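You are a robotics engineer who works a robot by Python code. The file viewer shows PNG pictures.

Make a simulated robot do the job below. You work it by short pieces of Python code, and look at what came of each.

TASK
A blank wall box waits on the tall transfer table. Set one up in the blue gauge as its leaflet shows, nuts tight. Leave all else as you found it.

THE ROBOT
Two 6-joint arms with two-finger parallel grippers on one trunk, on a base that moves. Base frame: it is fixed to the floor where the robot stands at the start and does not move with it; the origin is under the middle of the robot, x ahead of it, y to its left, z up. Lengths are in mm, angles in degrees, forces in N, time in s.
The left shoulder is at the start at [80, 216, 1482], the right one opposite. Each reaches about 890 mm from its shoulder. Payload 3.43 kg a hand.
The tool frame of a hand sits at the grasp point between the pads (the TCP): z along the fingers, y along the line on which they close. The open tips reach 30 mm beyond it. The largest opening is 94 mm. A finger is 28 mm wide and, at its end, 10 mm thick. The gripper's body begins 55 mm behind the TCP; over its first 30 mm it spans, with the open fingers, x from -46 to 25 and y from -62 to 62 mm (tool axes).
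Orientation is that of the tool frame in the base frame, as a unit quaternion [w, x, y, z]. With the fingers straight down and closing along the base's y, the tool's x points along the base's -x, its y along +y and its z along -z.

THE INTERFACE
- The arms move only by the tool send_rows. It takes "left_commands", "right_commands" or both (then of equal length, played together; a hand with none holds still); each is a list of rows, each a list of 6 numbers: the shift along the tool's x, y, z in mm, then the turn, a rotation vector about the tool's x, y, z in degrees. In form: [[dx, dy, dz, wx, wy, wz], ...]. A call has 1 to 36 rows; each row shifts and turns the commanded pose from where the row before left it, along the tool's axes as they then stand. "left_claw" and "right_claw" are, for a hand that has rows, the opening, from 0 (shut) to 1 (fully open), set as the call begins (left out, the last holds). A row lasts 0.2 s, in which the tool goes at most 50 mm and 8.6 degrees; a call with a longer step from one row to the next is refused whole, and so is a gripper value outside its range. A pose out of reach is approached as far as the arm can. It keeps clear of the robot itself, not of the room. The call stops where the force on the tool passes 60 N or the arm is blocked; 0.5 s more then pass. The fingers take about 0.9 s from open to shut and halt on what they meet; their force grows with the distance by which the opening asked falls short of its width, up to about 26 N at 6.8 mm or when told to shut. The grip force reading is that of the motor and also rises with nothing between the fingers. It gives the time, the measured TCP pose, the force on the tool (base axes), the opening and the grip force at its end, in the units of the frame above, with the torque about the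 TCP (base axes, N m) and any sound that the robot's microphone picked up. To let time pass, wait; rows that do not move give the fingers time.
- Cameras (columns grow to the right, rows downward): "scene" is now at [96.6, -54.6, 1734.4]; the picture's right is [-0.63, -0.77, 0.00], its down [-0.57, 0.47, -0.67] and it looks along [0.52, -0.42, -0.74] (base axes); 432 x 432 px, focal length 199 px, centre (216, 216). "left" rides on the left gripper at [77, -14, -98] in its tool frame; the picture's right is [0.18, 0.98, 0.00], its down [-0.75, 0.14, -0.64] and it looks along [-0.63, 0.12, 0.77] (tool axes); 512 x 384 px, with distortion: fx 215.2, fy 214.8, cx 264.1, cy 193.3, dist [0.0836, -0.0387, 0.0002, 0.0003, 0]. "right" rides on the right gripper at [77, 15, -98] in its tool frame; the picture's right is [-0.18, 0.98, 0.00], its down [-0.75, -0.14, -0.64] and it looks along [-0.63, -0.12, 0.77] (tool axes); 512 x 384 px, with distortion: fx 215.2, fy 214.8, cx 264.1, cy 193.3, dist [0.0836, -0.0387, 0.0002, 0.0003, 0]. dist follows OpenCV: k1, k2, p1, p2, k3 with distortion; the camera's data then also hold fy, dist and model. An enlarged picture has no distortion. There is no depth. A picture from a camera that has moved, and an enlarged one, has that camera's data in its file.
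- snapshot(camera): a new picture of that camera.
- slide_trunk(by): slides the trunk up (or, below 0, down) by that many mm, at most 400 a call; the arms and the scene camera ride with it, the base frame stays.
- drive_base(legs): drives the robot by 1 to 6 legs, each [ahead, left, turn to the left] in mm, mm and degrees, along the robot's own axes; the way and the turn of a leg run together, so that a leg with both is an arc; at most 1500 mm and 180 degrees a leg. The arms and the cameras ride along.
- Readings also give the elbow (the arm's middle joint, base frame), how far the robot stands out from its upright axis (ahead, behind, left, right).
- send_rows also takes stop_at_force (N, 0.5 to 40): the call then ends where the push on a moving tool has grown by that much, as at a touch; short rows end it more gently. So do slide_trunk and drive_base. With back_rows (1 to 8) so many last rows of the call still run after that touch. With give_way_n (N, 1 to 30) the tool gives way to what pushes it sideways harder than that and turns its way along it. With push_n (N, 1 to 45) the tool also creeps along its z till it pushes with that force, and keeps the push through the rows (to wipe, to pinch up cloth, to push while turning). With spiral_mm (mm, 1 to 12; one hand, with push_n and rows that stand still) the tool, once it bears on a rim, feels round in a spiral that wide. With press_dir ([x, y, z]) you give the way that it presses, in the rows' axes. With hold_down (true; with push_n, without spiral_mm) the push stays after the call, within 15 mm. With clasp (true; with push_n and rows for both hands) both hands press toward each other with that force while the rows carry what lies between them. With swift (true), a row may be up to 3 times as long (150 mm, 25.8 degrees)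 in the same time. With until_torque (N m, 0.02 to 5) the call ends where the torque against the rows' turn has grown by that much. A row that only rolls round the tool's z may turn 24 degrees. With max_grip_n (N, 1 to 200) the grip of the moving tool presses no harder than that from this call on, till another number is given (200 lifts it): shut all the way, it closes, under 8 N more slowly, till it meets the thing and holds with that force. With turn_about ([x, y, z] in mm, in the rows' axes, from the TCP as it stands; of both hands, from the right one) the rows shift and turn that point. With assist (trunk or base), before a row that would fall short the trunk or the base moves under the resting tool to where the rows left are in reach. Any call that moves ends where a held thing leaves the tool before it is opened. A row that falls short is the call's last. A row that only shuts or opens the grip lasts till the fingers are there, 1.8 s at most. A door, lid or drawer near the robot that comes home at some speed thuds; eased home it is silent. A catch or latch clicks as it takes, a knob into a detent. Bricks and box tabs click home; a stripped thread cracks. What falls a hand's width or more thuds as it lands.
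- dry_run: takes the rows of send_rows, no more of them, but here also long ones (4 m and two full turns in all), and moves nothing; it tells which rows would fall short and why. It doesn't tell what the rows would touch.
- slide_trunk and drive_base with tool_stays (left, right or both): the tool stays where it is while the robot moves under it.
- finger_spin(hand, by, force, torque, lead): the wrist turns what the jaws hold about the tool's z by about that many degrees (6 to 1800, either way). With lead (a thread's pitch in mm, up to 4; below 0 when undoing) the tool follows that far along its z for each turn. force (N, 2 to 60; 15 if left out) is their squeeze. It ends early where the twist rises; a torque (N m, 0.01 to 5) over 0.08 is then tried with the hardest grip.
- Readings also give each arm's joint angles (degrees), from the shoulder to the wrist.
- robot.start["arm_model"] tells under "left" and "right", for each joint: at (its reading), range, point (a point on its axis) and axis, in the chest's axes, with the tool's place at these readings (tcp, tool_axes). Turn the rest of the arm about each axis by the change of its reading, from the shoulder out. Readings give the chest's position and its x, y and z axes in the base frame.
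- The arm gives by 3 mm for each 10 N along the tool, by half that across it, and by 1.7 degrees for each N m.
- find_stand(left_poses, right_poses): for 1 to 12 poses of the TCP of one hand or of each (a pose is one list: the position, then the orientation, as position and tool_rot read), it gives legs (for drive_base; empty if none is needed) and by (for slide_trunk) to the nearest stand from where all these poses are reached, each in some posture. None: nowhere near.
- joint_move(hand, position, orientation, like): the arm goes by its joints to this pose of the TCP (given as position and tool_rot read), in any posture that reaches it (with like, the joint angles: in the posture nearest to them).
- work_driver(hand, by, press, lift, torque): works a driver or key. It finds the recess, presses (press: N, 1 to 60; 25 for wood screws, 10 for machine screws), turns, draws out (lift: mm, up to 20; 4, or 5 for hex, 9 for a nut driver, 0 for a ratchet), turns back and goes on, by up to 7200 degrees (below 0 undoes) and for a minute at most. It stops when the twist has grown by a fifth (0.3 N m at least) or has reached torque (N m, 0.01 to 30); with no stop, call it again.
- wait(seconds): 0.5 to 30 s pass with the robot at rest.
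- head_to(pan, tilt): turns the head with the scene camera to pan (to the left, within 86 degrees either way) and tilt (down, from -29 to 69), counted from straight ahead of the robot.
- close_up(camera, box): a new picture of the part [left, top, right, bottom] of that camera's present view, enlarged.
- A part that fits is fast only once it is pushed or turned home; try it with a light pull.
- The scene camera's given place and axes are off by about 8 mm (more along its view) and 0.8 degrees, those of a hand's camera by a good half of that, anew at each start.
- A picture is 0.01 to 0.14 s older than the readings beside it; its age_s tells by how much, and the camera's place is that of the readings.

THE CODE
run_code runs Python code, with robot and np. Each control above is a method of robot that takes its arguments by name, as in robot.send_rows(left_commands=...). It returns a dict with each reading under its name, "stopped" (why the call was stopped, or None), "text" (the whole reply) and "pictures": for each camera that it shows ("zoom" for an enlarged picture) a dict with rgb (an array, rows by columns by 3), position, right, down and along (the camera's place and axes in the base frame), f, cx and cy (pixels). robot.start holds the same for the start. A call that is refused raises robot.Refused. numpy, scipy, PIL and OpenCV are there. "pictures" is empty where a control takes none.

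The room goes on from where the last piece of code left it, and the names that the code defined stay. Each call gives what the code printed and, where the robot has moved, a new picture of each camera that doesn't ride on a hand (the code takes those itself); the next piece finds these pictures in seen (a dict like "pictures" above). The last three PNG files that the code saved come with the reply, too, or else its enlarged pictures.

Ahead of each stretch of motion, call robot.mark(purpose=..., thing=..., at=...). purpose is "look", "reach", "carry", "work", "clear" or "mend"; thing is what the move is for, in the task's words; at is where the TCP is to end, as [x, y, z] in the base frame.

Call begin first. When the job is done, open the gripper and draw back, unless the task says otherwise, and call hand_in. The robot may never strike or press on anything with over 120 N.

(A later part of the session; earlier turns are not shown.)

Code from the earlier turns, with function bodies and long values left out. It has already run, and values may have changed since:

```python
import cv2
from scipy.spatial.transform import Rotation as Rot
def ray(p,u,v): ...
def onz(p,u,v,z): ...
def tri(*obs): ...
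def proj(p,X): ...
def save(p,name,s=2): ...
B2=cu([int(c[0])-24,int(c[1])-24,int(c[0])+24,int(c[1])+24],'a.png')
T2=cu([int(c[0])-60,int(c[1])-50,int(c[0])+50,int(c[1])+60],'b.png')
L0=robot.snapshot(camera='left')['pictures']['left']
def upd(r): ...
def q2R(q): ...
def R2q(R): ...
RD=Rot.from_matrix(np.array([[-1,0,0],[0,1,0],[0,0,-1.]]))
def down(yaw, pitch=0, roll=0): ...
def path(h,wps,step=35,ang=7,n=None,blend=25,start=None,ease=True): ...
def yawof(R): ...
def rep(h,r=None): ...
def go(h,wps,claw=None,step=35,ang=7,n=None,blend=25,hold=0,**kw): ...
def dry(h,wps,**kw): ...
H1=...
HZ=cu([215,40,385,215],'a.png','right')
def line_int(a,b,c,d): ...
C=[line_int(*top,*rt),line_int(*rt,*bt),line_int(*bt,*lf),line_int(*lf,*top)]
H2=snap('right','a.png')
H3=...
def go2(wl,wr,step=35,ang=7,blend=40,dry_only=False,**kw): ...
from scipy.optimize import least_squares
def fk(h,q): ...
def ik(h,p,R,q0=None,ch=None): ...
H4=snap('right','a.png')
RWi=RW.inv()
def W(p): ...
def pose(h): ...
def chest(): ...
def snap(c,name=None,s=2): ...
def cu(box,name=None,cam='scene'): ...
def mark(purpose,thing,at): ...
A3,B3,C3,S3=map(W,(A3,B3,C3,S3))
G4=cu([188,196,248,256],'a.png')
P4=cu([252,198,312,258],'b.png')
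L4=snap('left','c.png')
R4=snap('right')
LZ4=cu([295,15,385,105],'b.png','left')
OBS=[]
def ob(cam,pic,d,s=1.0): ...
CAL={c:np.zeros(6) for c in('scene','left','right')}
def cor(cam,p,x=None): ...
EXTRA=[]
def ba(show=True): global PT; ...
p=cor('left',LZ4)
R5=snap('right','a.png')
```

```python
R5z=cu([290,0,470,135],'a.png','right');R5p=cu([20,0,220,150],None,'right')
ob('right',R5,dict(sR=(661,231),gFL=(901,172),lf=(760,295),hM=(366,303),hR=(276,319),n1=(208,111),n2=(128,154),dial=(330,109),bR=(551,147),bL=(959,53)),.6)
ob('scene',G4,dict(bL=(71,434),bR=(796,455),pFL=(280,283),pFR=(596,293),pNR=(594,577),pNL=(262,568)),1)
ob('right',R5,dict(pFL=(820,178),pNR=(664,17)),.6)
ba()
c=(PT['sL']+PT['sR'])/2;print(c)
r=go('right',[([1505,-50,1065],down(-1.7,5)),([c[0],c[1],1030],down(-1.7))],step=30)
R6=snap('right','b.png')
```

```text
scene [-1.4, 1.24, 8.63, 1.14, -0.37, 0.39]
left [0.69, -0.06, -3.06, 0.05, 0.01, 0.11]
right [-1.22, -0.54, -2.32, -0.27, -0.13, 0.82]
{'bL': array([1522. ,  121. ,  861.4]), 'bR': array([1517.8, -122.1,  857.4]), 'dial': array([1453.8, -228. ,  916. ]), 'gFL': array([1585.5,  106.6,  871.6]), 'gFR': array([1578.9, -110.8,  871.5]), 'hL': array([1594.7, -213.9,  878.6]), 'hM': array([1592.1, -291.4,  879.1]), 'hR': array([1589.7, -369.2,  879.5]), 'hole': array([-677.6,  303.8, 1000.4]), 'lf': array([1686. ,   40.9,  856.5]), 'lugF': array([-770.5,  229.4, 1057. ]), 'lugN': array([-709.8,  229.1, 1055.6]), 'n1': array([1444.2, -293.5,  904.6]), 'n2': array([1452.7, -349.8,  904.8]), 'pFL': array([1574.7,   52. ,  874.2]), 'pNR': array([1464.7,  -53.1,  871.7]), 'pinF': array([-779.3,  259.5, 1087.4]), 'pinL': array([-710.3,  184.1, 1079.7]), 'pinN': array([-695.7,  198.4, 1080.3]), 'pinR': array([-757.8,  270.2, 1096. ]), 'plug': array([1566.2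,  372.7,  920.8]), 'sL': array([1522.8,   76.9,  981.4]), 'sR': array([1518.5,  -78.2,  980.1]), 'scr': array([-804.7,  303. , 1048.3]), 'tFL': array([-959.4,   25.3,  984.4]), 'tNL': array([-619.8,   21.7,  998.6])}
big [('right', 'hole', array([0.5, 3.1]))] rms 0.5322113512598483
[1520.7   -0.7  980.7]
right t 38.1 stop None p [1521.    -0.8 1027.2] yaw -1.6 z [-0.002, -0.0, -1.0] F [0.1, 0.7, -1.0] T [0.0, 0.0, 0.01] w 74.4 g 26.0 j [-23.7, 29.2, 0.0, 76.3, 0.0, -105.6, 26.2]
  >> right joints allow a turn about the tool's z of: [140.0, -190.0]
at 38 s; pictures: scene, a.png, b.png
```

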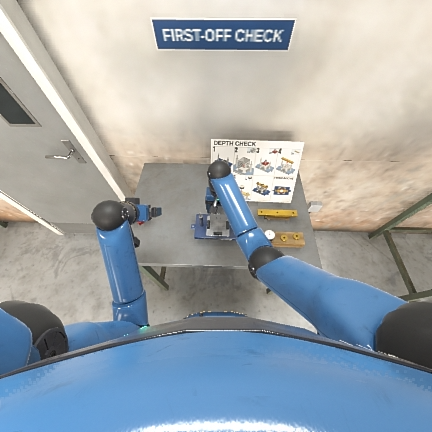

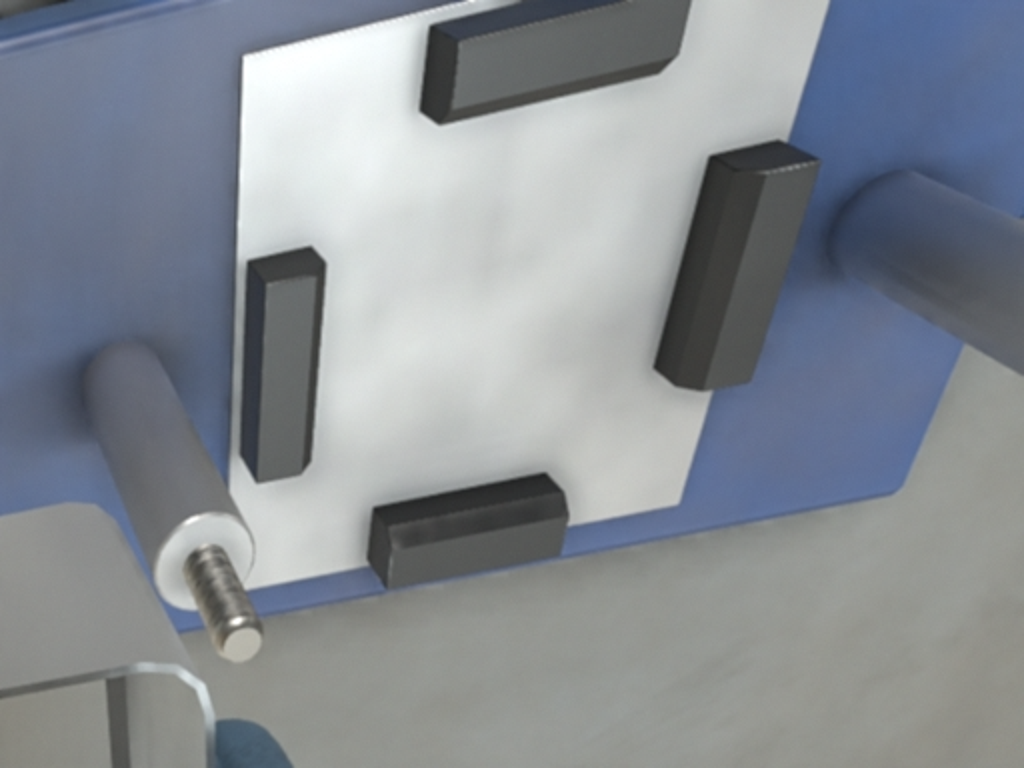

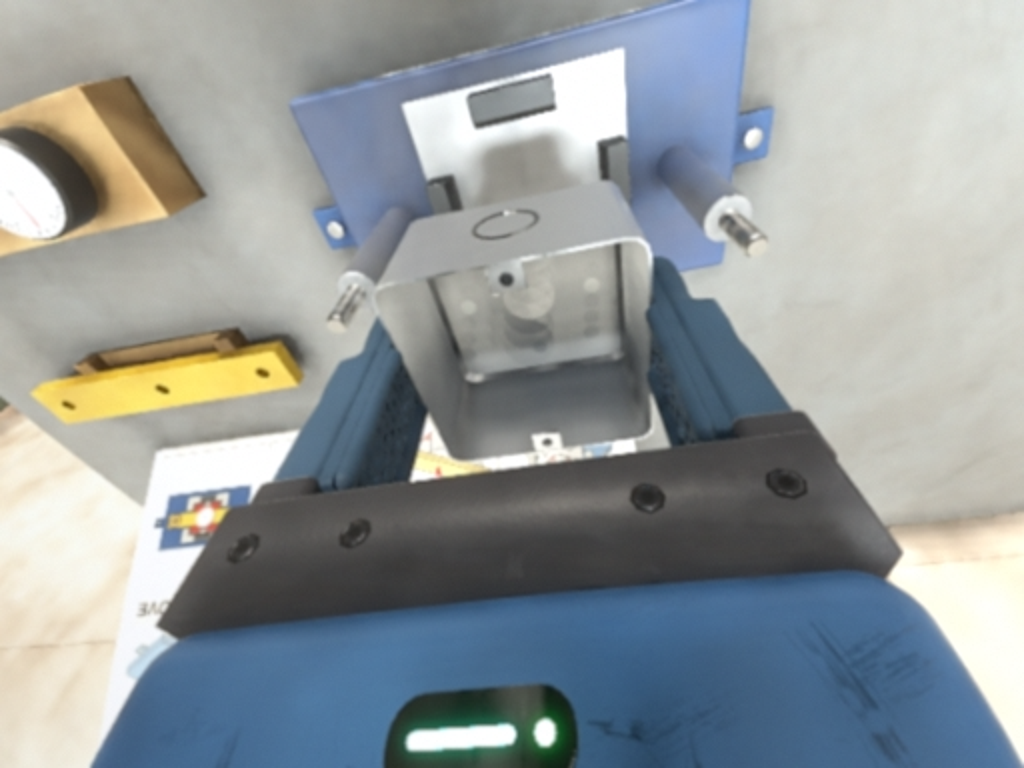

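```python
R6a=cu([150,80,362,239],'a.png','right');R6b=cu([280,15,440,135],'b.png','right');R6c=cu([135,35,315,170],'c.png','right')
P6=pose('right')
```

```text
at 38 s; pictures: a.png, b.png, c.png
```

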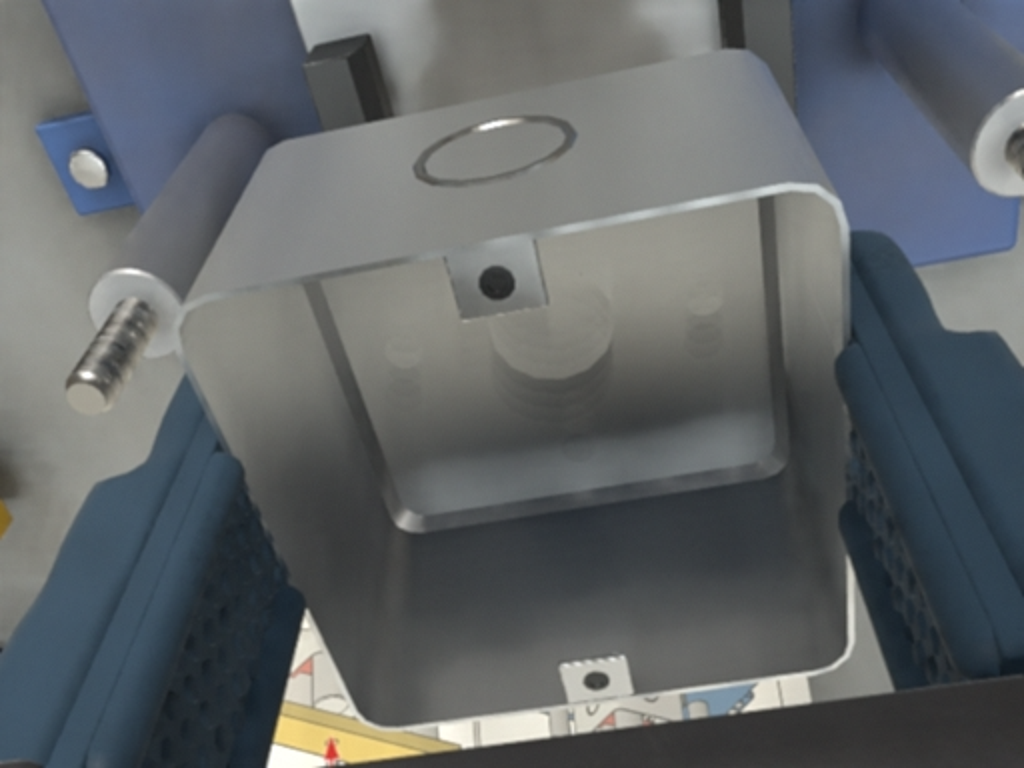

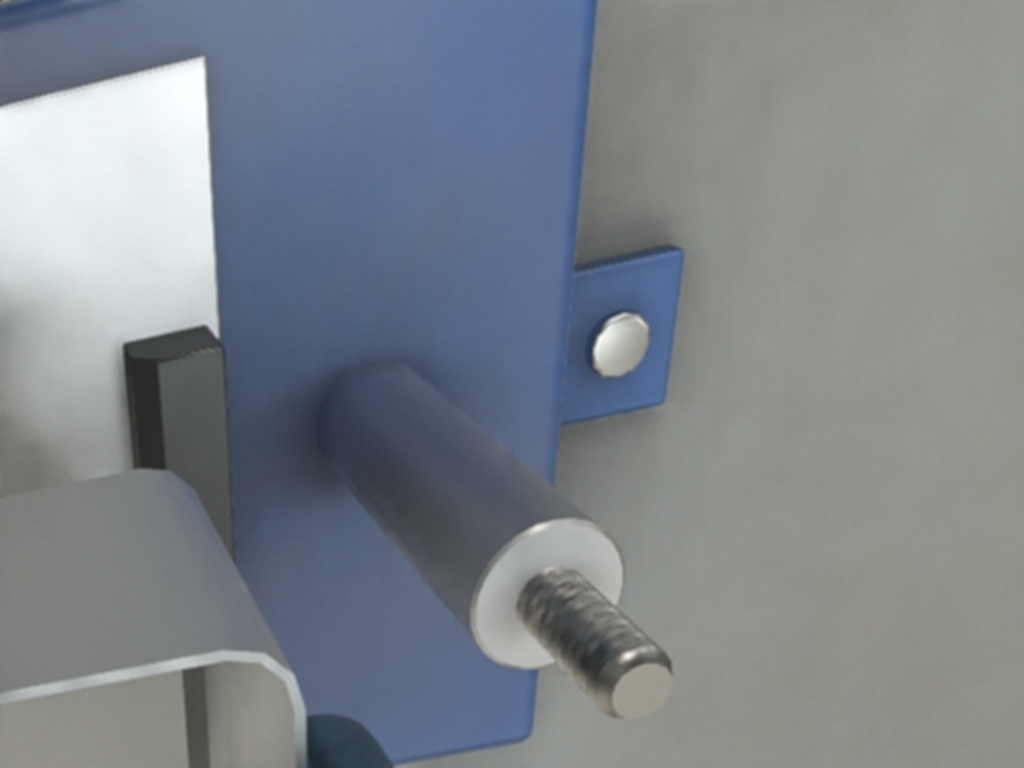

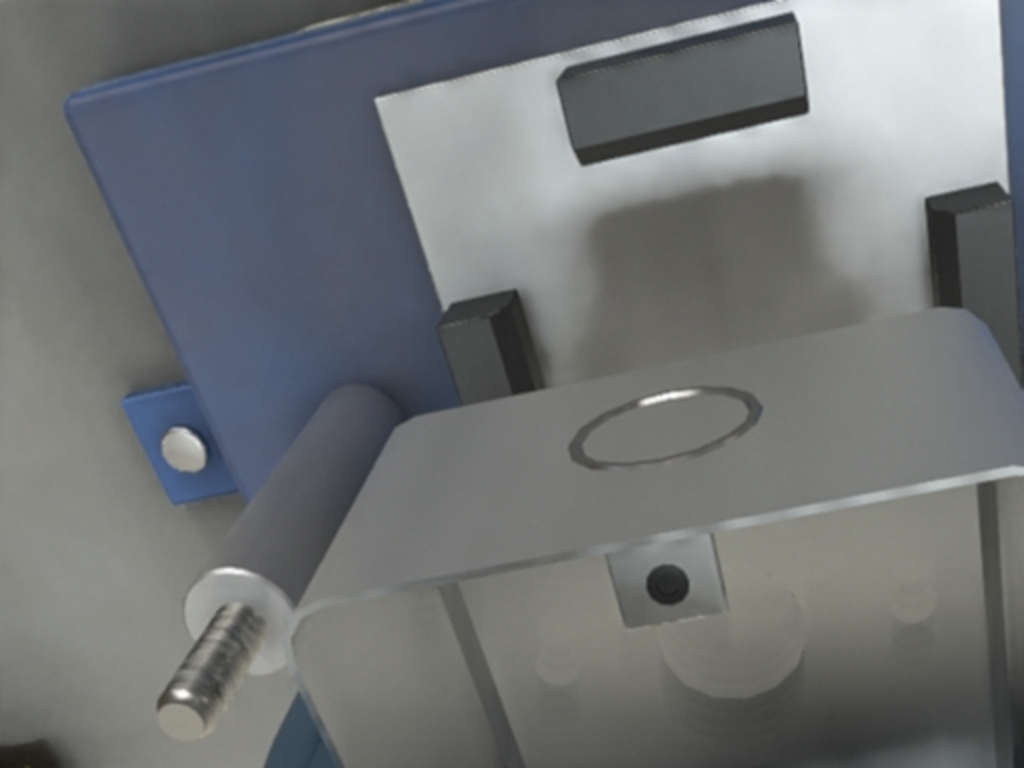

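```python
OBS[:]=[o for o in OBS if not(o[2]=='hole' and o[3]==123/2) and not (o[1] is R5 and o[2] in('sR','pFL','pNR'))]
ob('right',R5z,dict(sR=(241,644),pFL=(681,504),pNR=(244,56)),1)
ob('right',R6b,dict(sL=(642,691),pNL=(204,57),bL=(621,346)),1)
ob('right',R6c,dict(sR=(181,721),pNR=(375,98),bR=(183,451)),1)
ob('right',R6,dict(hL=(262,373),hM=(162,389),hR=(69,405),gFL=(722,262)),.6)
top=((225,292),(770,186));rt=((851,250),(856,620));bt=((815,674),(410,724));lf=((345,697),(183,355))
CB=[line_int(*top,*rt),line_int(*rt,*bt),line_int(*bt,*lf),line_int(*lf,*top)]
def boxfit(cal):
    p=cor('right',R6a,cal);M=np.array([[-37.5,37.5,0],[37.5,37.5,0],[37.5,-37.5,0],[-37.5,-37.5,0]])
    K=np.array([[p['f'],0,p['cx']],[0,p.get('fy',p['f']),p['cy']],[0,0,1]])
    ok,rv,tv=cv2.solvePnP(M,np.array(CB)/2,K,None)
    C=np.stack([p['right'],p['down'],p['along']],1)
    X=p['position']+C@tv.ravel();R=Rot.from_matrix(C@cv2.Rodrigues(rv)[0])
    Rt=P6[1]*RD.inv()
    return Rt.inv().apply(X-P6[0]),(Rt.inv()*R).as_rotvec(degrees=True)
print('before',boxfit(CAL['right']),boxfit(np.zeros(6)))
EXTRA[:]=[lambda cal,P:[(P['sL'][2]-P['sR'][2])/.2,(P['pNL'][2]-P['pNR'][2])/.2,(P['pNL'][2]-P['pFL'][2])/.2,(P['hL'][2]-P['hR'][2])/.2,(P['lugN'][2]-P['lugF'][2])/.2,(P['bL'][2]-P['bR'][2])/.2,*((P['sL']+P['sR']-P['pFL']-P['pNR'])[:2]/.4)],
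 lambda cal,P:(lambda a:[a[0][1]/.3,a[1][0]/.4,a[1][2]/.3])(boxfit(cal['right']))]
ba();print(boxfit(CAL['right']))
c=(PT['sL']+PT['sR'])/2;d=PT['sL']-PT['sR'];print(c,np.linalg.norm(d),np.degrees(np.arctan2(-d[0],d[1])))
```

```text
before (array([ 4.8, -1.6, -6.6]), array([ 0.3,  0.2, -0.3])) (array([ 6.5, -0.4, -8.4]), array([-0.1,  0.6,  0.4]))
scene [-3.84, 0.35, 4.68, 1.08, -0.34, 0.06]
left [2.74, -0.54, -3.0, 0.06, 0.15, 0.09]
right [0.33, 0.78, -2.62, -0.24, -0.06, 0.45]
{'bL': array([1522.6,  123.7,  858.8]), 'bR': array([1517.8, -121. ,  858.8]), 'dial': array([1455.2, -227.9,  915.8]), 'gFL': array([1585.6,  109. ,  869.9]), 'gFR': array([1580. , -109.4,  870.2]), 'hL': array([1595.8, -213.1,  878.2]), 'hM': array([1594.1, -291.1,  878.6]), 'hR': array([1592.9, -369.8,  878.2]), 'hole': array([-679. ,  303.2, 1001.4]), 'lf': array([1687.2,   43.3,  854.6]), 'lugF': array([-771.8,  227.8, 1057.6]), 'lugN': array([-710.4,  227.8, 1057.6]), 'n1': array([1445.9, -293.8,  904.8]), 'n2': array([1454.6, -350.2,  905.5]), 'pFL': array([1575.4,   54.6,  872. ]), 'pNL': array([1467.2,   56.4,  872. ]), 'pNR': array([1465. ,  -51.4,  872. ]), 'pinF': array([-778.6,  257.4, 1090.4]), 'pinL': array([-711. ,  182.8, 1080.5]), 'pinN': array([-696.4,  197.3, 1081.3]), 'pinR': array([-756.5,  267.7, 1100.1]), 'plug': array([1569.2,  377.2,  916.2]), 'sL': array([1522. ,   80.1,  981.2]), 'sR': array([1518.4,  -77. ,  981.2]), 'scr': array([-802.8,  299.9, 1053. ]), 'tFL': array([-960.9,   23.1,  982.5]), 'tNL': array([-619.5,   20.5,  999.4])}
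big [('right', 'hole', array([0.5, 3.4])), ('right', 'sR', array([0.3, 2.5]))] rms 0.5537376025119621
(array([ 5.9, -0. , -5.5]), array([0.1, 0.3, 0. ]))
[1520.2    1.6  981.2] 157.15043511888388 -1.2849504916814614
at 38 s; pictures: none, as the robot has not moved
```

```python
Rg=Rot.from_euler('z',-1.3,degrees=True)
p=cor('right',R6c)
for n,uv in dict(L=(927,198),R=(517,290),N1=(582,164),N2=(808,113)).items(): print(n,Rg.inv().apply(onz(p,uv[0]/2,uv[1]/2,872)-c))
p=cor('right',R5z)
for n,uv in dict(F1=(374,509),F2=(546,474),L1=(710,156),L2=(656,367),R=(312,247)).items(): print(n,Rg.inv().apply(onz(p,uv[0]/2,uv[1]/2,872)-c))
# box on the transfer table from the two hand pictures
h1,h2,h3,hz=[cor('right',W(x)) for x in(H1,H2,H3,HZ)];b2=cor('scene',W(B2))
for z in (1048,1052,1056,1058):
    P=np.array([onz(hz,u/2,v/2,z) for u,v in C]);Q=np.array([onz(b2,u/2,v/2,z) for u,v in [(332,269),(614,267),(675,482),(377,483)]])
    q=dict(h3);q.update({k:R6a[k] for k in('f','cx','cy')});q['fy']=R6a.get('fy',R6a['f']);q['dist']=None
    S=np.array([onz(q,u/2,v/2,z) for u,v in CB])
    print(z,[(np.mean([np.linalg.norm(A[i]-A[(i+1)%4]) for i in range(4)]).round(1),A.mean(0)[:2]) for A in(P,S,Q)])
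print({k:v for k,v in R6a.items() if k!='rgb'})
```

```text
L [ -19.8   39.1 -109.2]
R [ -19.6  -39.  -109.2]
N1 [ -37.5  -21.1 -109.2]
N2 [ -37.2   19.9 -109.2]
F1 [  40.1  -19.5 -109.2]
F2 [  39.9   20.2 -109.2]
L1 [ -19.6   39.  -109.2]
L2 [  20.1   39.5 -109.2]
R [ -19.1  -39.  -109.2]
1048 [(np.float64(76.0), array([-745.4,  228.2])), (np.float64(75.7), array([-747.5,  228.1])), (np.float64(75.5), array([-749.7,  231.7]))]
1052 [(np.float64(74.1), array([-743.4,  228.3])), (np.float64(72.9), array([-744.4,  227.5])), (np.float64(75.1), array([-745.9,  230.2]))]
1056 [(np.float64(72.3), array([-741.4,  228.4])), (np.float64(70.0), array([-741.3,  227. ])), (np.float64(74.6), array([-742.2,  228.8]))]
1058 [(np.float64(71.3), array([-740.4,  228.4])), (np.float64(68.6), array([-739.7,  226.7])), (np.float64(74.4), array([-740.3,  228.1]))]
{'position': array([1445.6,   15.6, 1125.2]), 'right': array([ 0.2,  1. , -0. ]), 'down': array([ 0.7, -0.2,  0.6]), 'along': array([ 0.6, -0.1, -0.8]), 'f': 526.6, 'cx': 274.9, 'cy': 272.3, 'age_s': 0.049, 'W': True}
at 38 s; pictures: none, as the robot has not moved
```

```python
rr=robot.snapshot(camera='right');print(rr.keys(),rr['text']);print(W(rr['pictures']['right'])['position'],R6['position'])
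r=go('right',[([1515,1.7,1000],down(-1.3)),([1515,1.7,950],None)],step=22,blend=10)
R7=snap('right');R7a=cu([150,50,362,209],'a.png','right');P7=pose('right')
```

```text
dict_keys(['stopped', 'text', 'taken', 'pictures']) taken
[1445.6   15.6 1125.2] [1445.6   15.6 1125.2]
right t 39.5 stop None p [1515.7    3.2  952.4] yaw -1.0 z [-0.004, 0.001, -1.0] F [-0.2, -0.7, -0.4] T [-0.04, 0.01, 0.02] w 74.4 g 26.2 j [-24.4, 27.9, 0.0, 65.0, 0.0, -93.1, 26.4]
  >> right joints allow a turn about the tool's z of: [140.0, -190.0]
at 40 s; pictures: scene, a.png
```

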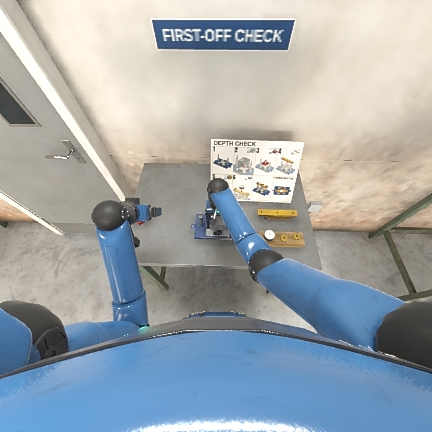

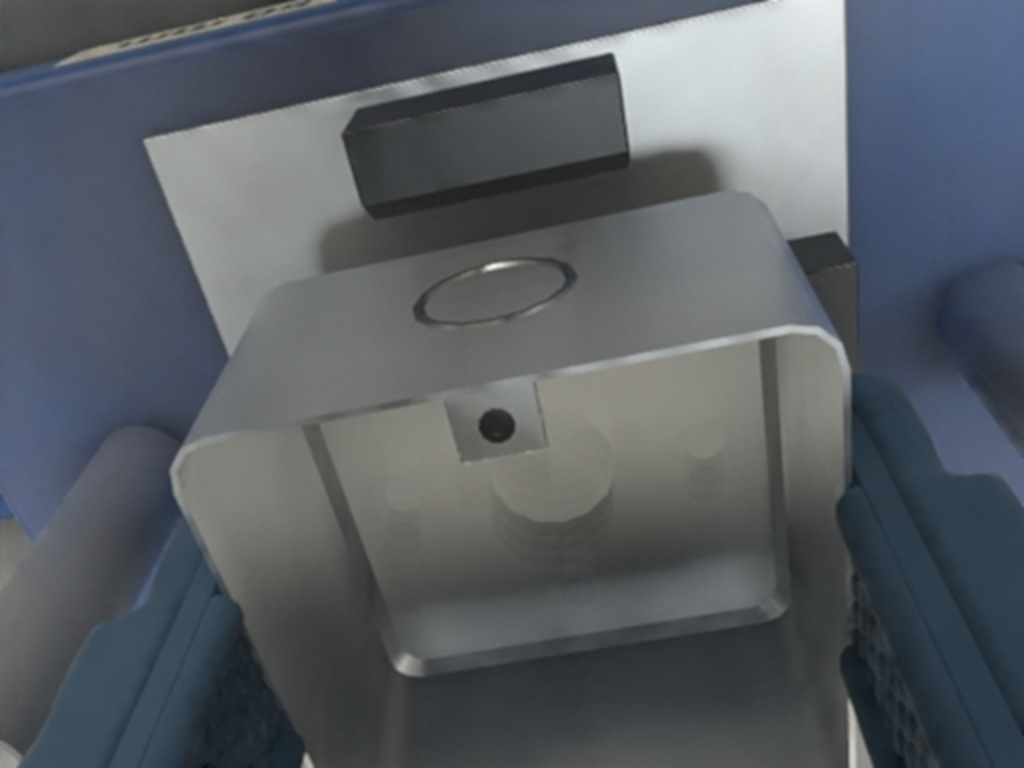

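```python
p=cor('right',R7a)
for n,uv in dict(pNR=(143,140),N1=(377,219),N2=(629,165)).items(): print(n,Rg.inv().apply(onz(p,uv[0]/2,uv[1]/2,872)-c))
ob('right',R7a,dict(pNR=(143,140),N1=(377,219),N2=(629,165)),1);ob('right',R6c,dict(N1=(582,164),N2=(808,113)),1)
ba();print(boxfit(CAL['right']))
```

```text
pNR [ -54.2  -54.6 -109.2]
N1 [ -36.2  -22.2 -109.2]
N2 [ -36.6   19.2 -109.2]
scene [-3.76, 0.12, 4.89, 1.07, -0.34, 0.05]
left [2.67, -0.48, -2.97, 0.06, 0.15, 0.09]
right [0.41, 0.97, -2.41, -0.22, -0.07, 0.43]
{'N1': array([1480.5,  -17. ,  885.2]), 'N2': array([1482.5,   21.7,  879.1]), 'bL': array([1522.8,  123.7,  858.7]), 'bR': array([1518. , -121.1,  858.7]), 'dial': array([1455.5, -228. ,  915.8]), 'gFL': array([1585.8,  108.9,  869.9]), 'gFR': array([1580.2, -109.5,  870.1]), 'hL': array([1596.1, -213.2,  878.2]), 'hM': array([1594.3, -291.2,  878.6]), 'hR': array([1593.2, -370. ,  878.1]), 'hole': array([-679.3,  303.2, 1001.4]), 'lf': array([1687.4,   43.2,  854.5]), 'lugF': array([-772. ,  227.8, 1057.6]), 'lugN': array([-710.7,  227.8, 1057.6]), 'n1': array([1446.1, -293.8,  904.9]), 'n2': array([1454.9, -350.3,  905.5]), 'pFL': array([1575.6,   54.6,  872. ]), 'pNL': array([1467.4,   56.3,  872. ]), 'pNR': array([1465.2,  -51.6,  872. ]), 'pinF': array([-778.5,  257.3, 1090.7]), 'pinL': array([-711.2,  182.9, 1080.6]), 'pinN': array([-696.6,  197.3, 1081.4]), 'pinR': array([-756.4,  267.5, 1100.4]), 'plug': array([1569.3,  377.1,  916.2]), 'sL': array([1522.1,   80. ,  981.2]), 'sR': array([1518.6,  -77. ,  981.2]), 'scr': array([-802.7,  299.7, 1053.4]), 'tFL': array([-961.1,   23.1,  982.4]), 'tNL': array([-619.6,   20.6,  999.6])}
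big [('right', 'hole', array([0.5, 3.5])), ('right', 'sR', array([0.4, 2.5]))] rms 0.5447552127463464
(array([ 6.2, -0.1, -5.6]), array([0.1, 0.3, 0. ]))
at 40 s; pictures: none, as the robot has not moved
```

```python
r=go('right',[([1514.6,1.3,944],down(-1.3)),([1514.6,1.3,922],None)],step=5,blend=0,stop_at_force=7)
R8a=cu([150,50,362,209],'a.png','right');cu([188,196,248,256],'b.png')
```

```text
right t 41.7 stop stopped in row 8 (right hand): the force on the tool changed by as much as was asked; the commanded pose now lies on the row's line, as far along as the tool got p [1514.2    0.4  927.4] yaw -1.3 z [0.006, -0.001, -1.0] F [0.2, 0.0, -1.7] T [-0.01, 0.02, 0.03] w 74.4 g 25.6 j [-24.4, 27.6, 0.0, 61.0, -0.2, -88.3, 26.7]
  >> right joints allow a turn about the tool's z of: [140.0, -200.0]
  >> stopped in row 8 (right hand): the force on the tool changed by as much as was asked; the commanded pose now lies on the row's line, as far along as the tool got
at 42 s; pictures: scene, a.png, b.png
```

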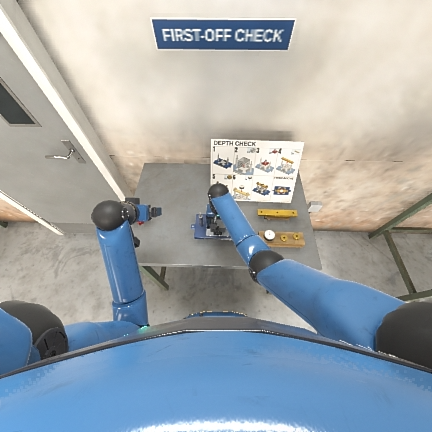

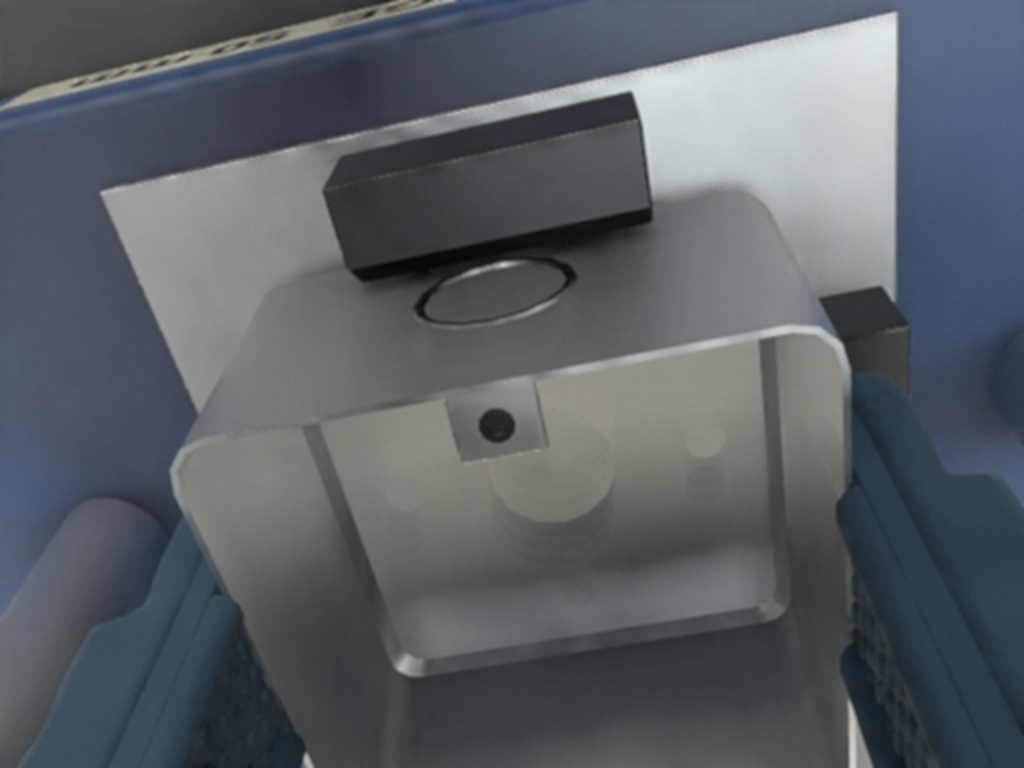

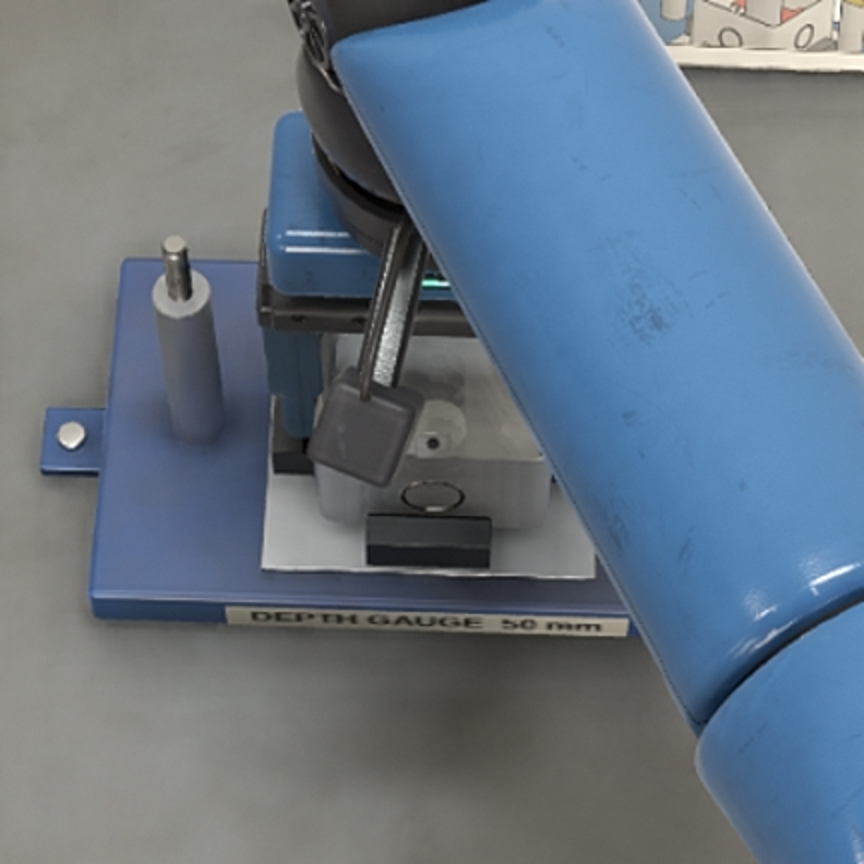

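```python
print(ik('right',[1594,-291,895],down(88.7),q0=[10,50,0,30,0,-80,-90]),ik('left',[1569,377,915],down(37.3)))
mark('clear','blank wall box',[1514,0,1030])
r=upd(robot.send_rows(right_commands=[[0]*6],right_claw=0.92));rep('right',r)
p,R=pose('right')
r=go('right',[(p+[0,0,100],down(-1.3))],step=30)
R9=snap('right','a.png')
mark('reach','red plug',[1569,377,915])
r=go2([([1500,325,1075],down(18,14)),([1567,376,990],down(37.3))],[([1525,-70,1045],down(20,0)),([1580,-285,1000],down(88.7))],left_claw=0.55,right_claw=0.6)
L9=snap('left','b.png');R10=snap('right','c.png')
```

```text
(array([  8.2,  39.8,   0. ,  33.6,   0. , -73.4, -96. ]), 0.0) (array([ 16.5,  38.1,   0. ,  40.6,  -0. , -78.7,  19.9]), 0.0)
right t 42.4 stop None p [1512.9   -1.4  926.3] yaw -1.4 z [0.006, -0.009, -1.0] F [-0.2, 0.0, 0.2] T [-0.02, -0.04, -0.04] w 86.2 g 0.1 j [-24.5, 27.7, 0.0, 60.7, -0.6, -88.3, 26.8]
  >> left_mean force: [0.05, -0.23, 0.37]
  >> right_mean force: [-0.09, -0.72, -0.31]
  >> right joints allow a turn about the tool's z of: [140.0, -200.0]
right t 43.8 stop None p [1514.    -1.6 1029.6] yaw -1.3 z [-0.002, -0.0, -1.0] F [-0.1, -0.1, 0.3] T [0.0, -0.02, 0.0] w 86.2 g 0.1 j [-24.1, 28.1, 0.0, 78.4, 0.0, -106.6, 26.4]
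  >> right joints allow a turn about the tool's z of: [140.0, -190.0]
14 every row is in reach
left t 47.7 stop None p [1566.4  375.6  993.3] yaw 37.4 z [-0.002, 0.004, -1.0] F [0.1, 0.6, -0.1] T [-0.01, 0.04, 0.01] w 52.0 g 0.1 j [16.5, 34.1, 0.0, 61.9, -0.1, -96.0, 20.0]
right t 47.7 stop None p [1580.6 -284.4  997.6] yaw 88.5 z [-0.003, 0.007, -1.0] F [-1.0, 0.3, 0.3] T [-0.02, 0.0, -0.04] w 56.3 g 0.0 j [7.8, 31.4, 0.0, 67.3, 0.4, -98.9, -95.3]
  >> left joints allow a turn about the tool's z of: [190.0, -150.0]
  >> right joints allow a turn about the tool's z of: [260.0, -70.0]
at 48 s; pictures: scene, a.png, b.png, c.png
```

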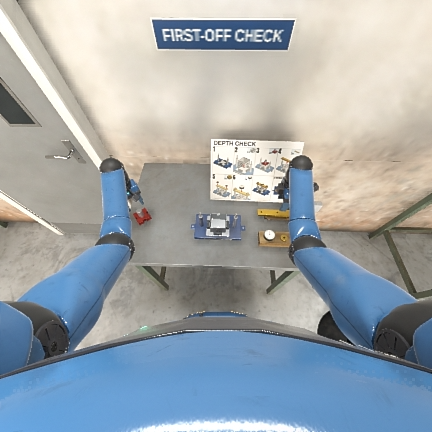

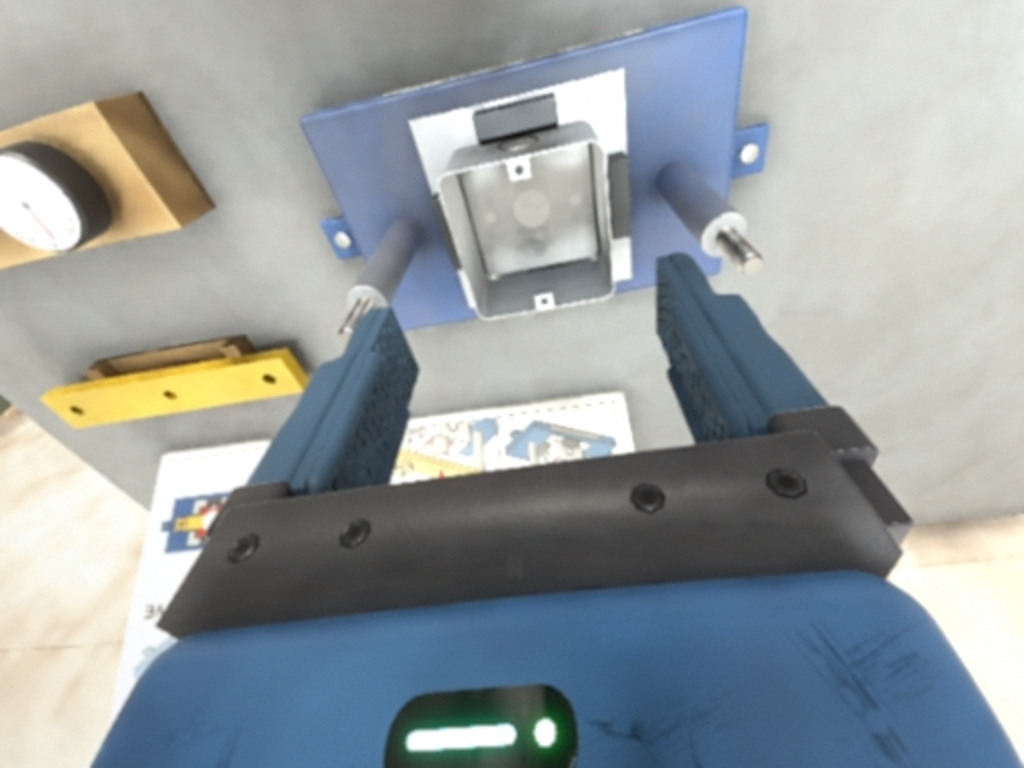

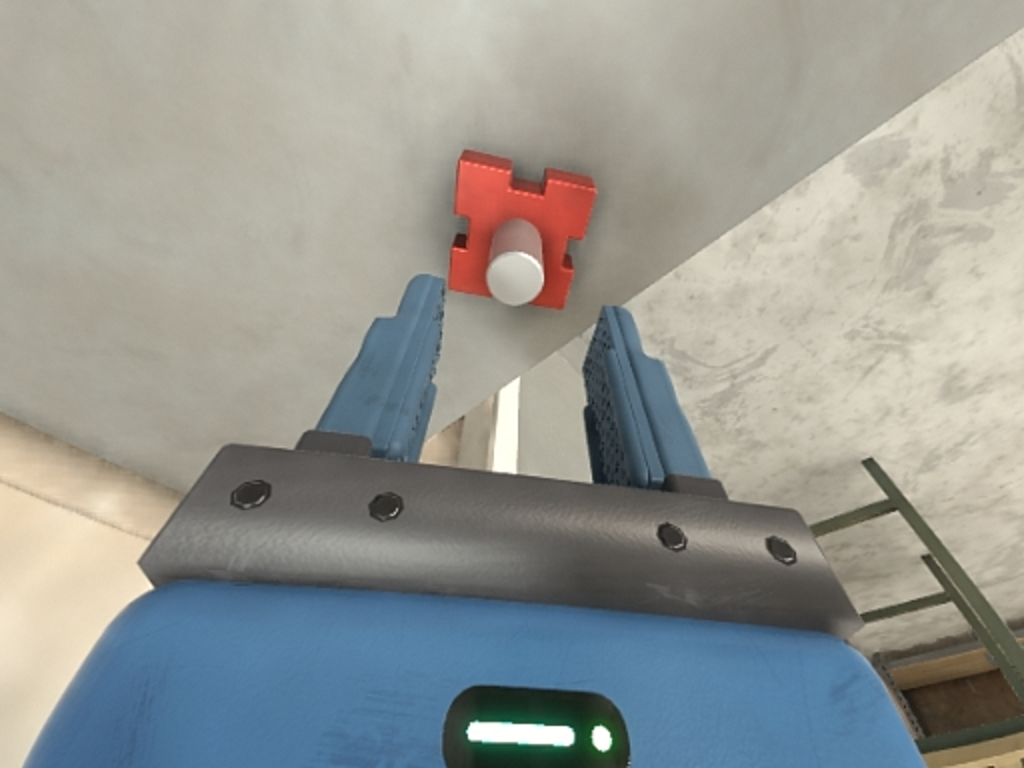

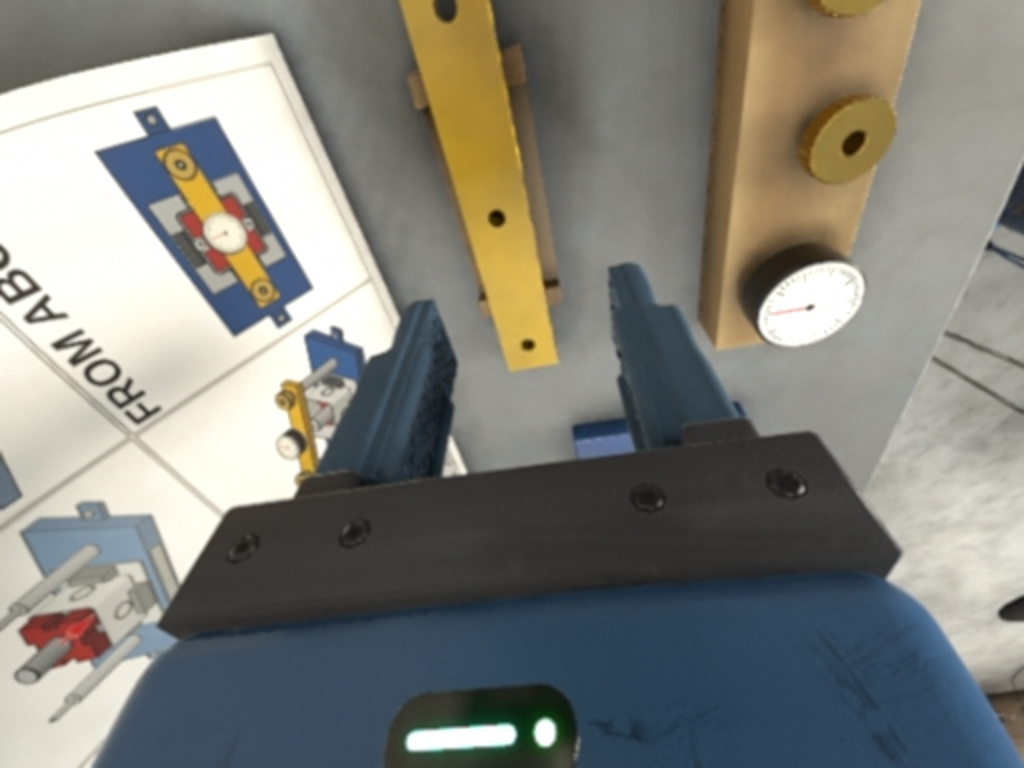

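```python
L9z=cu([202,70,322,160],'a.png','left');R10a=cu([190,95,320,192],'b.png','right');R10b=cu([310,40,490,175],'c.png','right')
```

```text
at 48 s; pictures: a.png, b.png, c.png
```

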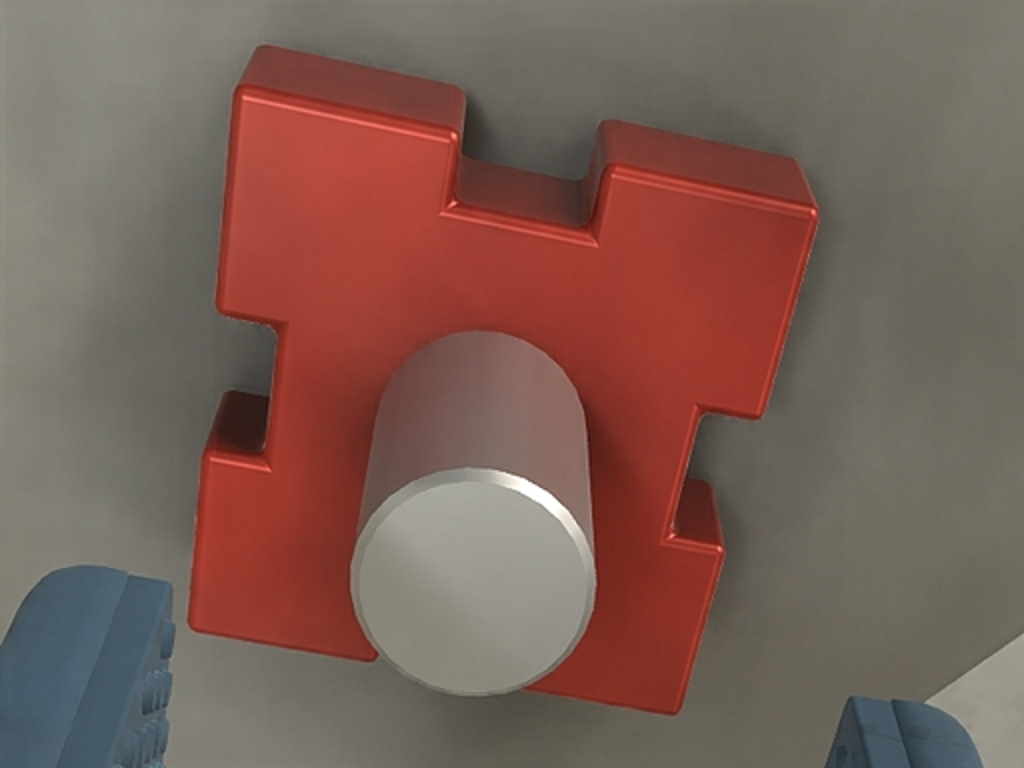

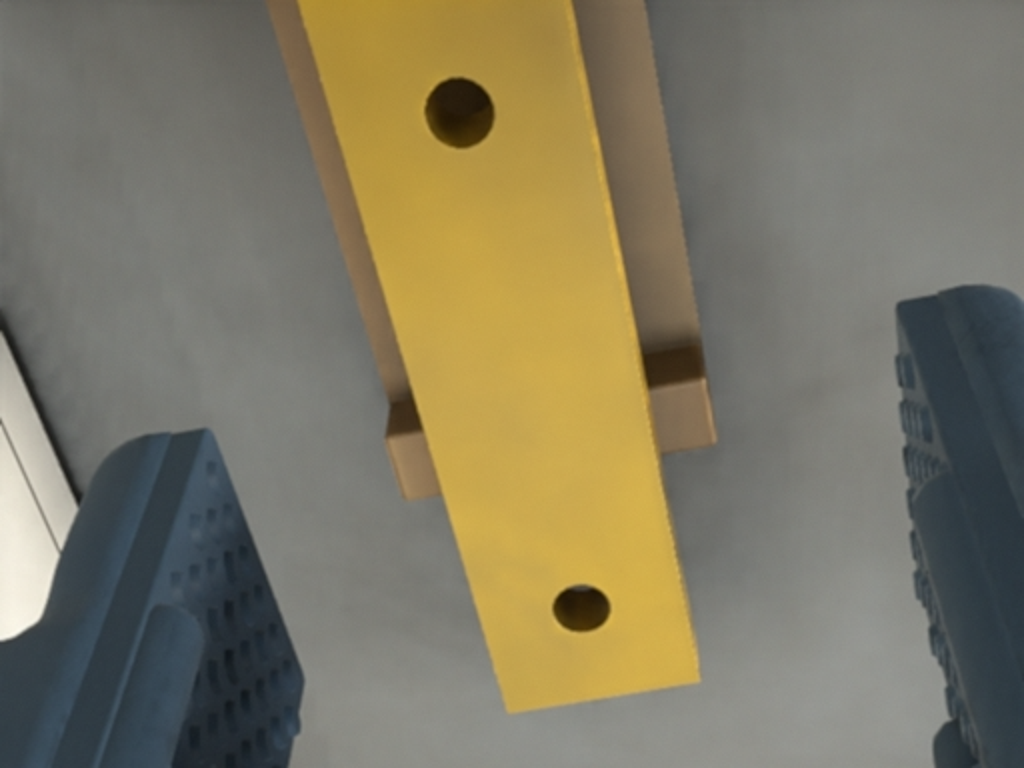

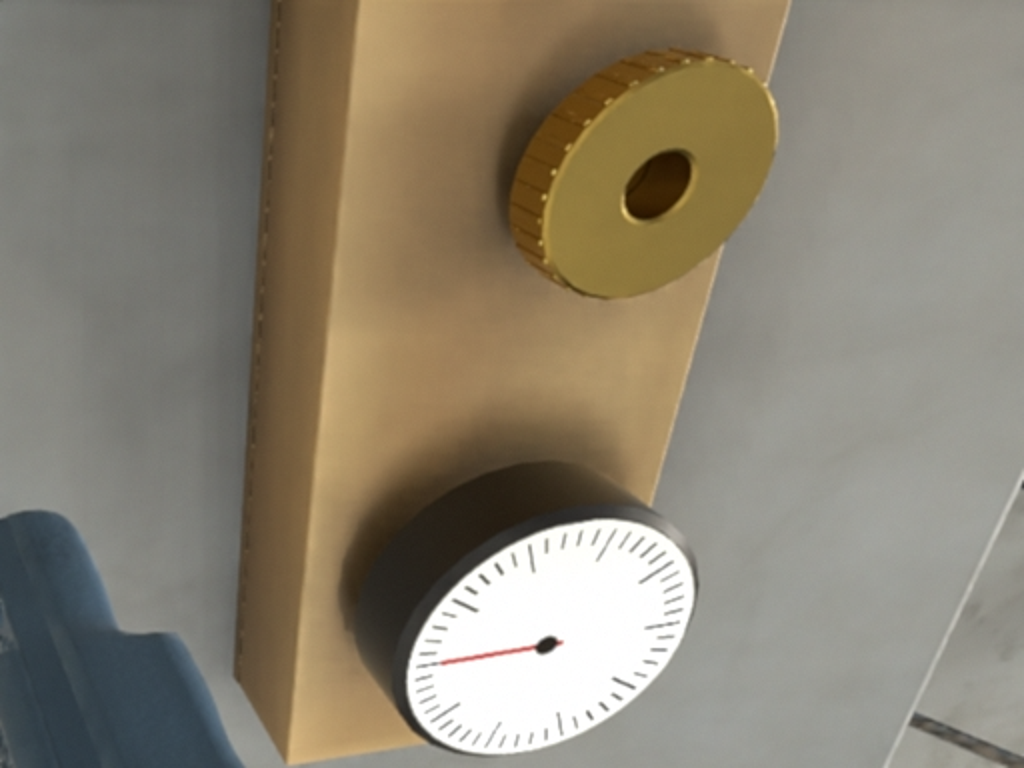

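```python
def intool(pic,P):
    q=dict(pic);Ri=P[1].inv()
    q['position']=Ri.apply(pic['position']-P[0])
    for k in('right','down','along'): q[k]=Ri.apply(pic[k])
    return q
for pic,P in((R6,P6),(R7,P7),(R10,pose('right')),(L9,pose('left')),(W(L0),(RWi.apply(robot.start['left_position']),RWi*q2R(robot.start['left_tool_rot'])))):
    q=intool(pic,P);print(np.round(q['position'],2).tolist(),np.round(q['along'],4).tolist(),np.round(q['right'],4).tolist())
RS=cu([70,190,460,384],'a.png','right');LS=cu([60,190,450,384],'b.png','left')
```

```text
[76.04, 14.33, -97.86] [-0.6328, -0.1192, 0.7651] [-0.1847, 0.9828, 0.0003]
[76.93, 13.14, -97.65] [-0.6315, -0.1202, 0.766] [-0.1839, 0.983, 0.0025]
[77.11, 14.72, -98.78] [-0.6299, -0.1165, 0.7678] [-0.1844, 0.9829, -0.0021]
[79.29, -13.86, -97.7] [-0.6315, 0.1155, 0.7668] [0.1822, 0.9833, 0.002]
[76.67, -14.05, -96.7] [-0.6312, 0.1208, 0.7661] [0.1871, 0.9823, -0.0008]
at 48 s; pictures: a.png, b.png
```

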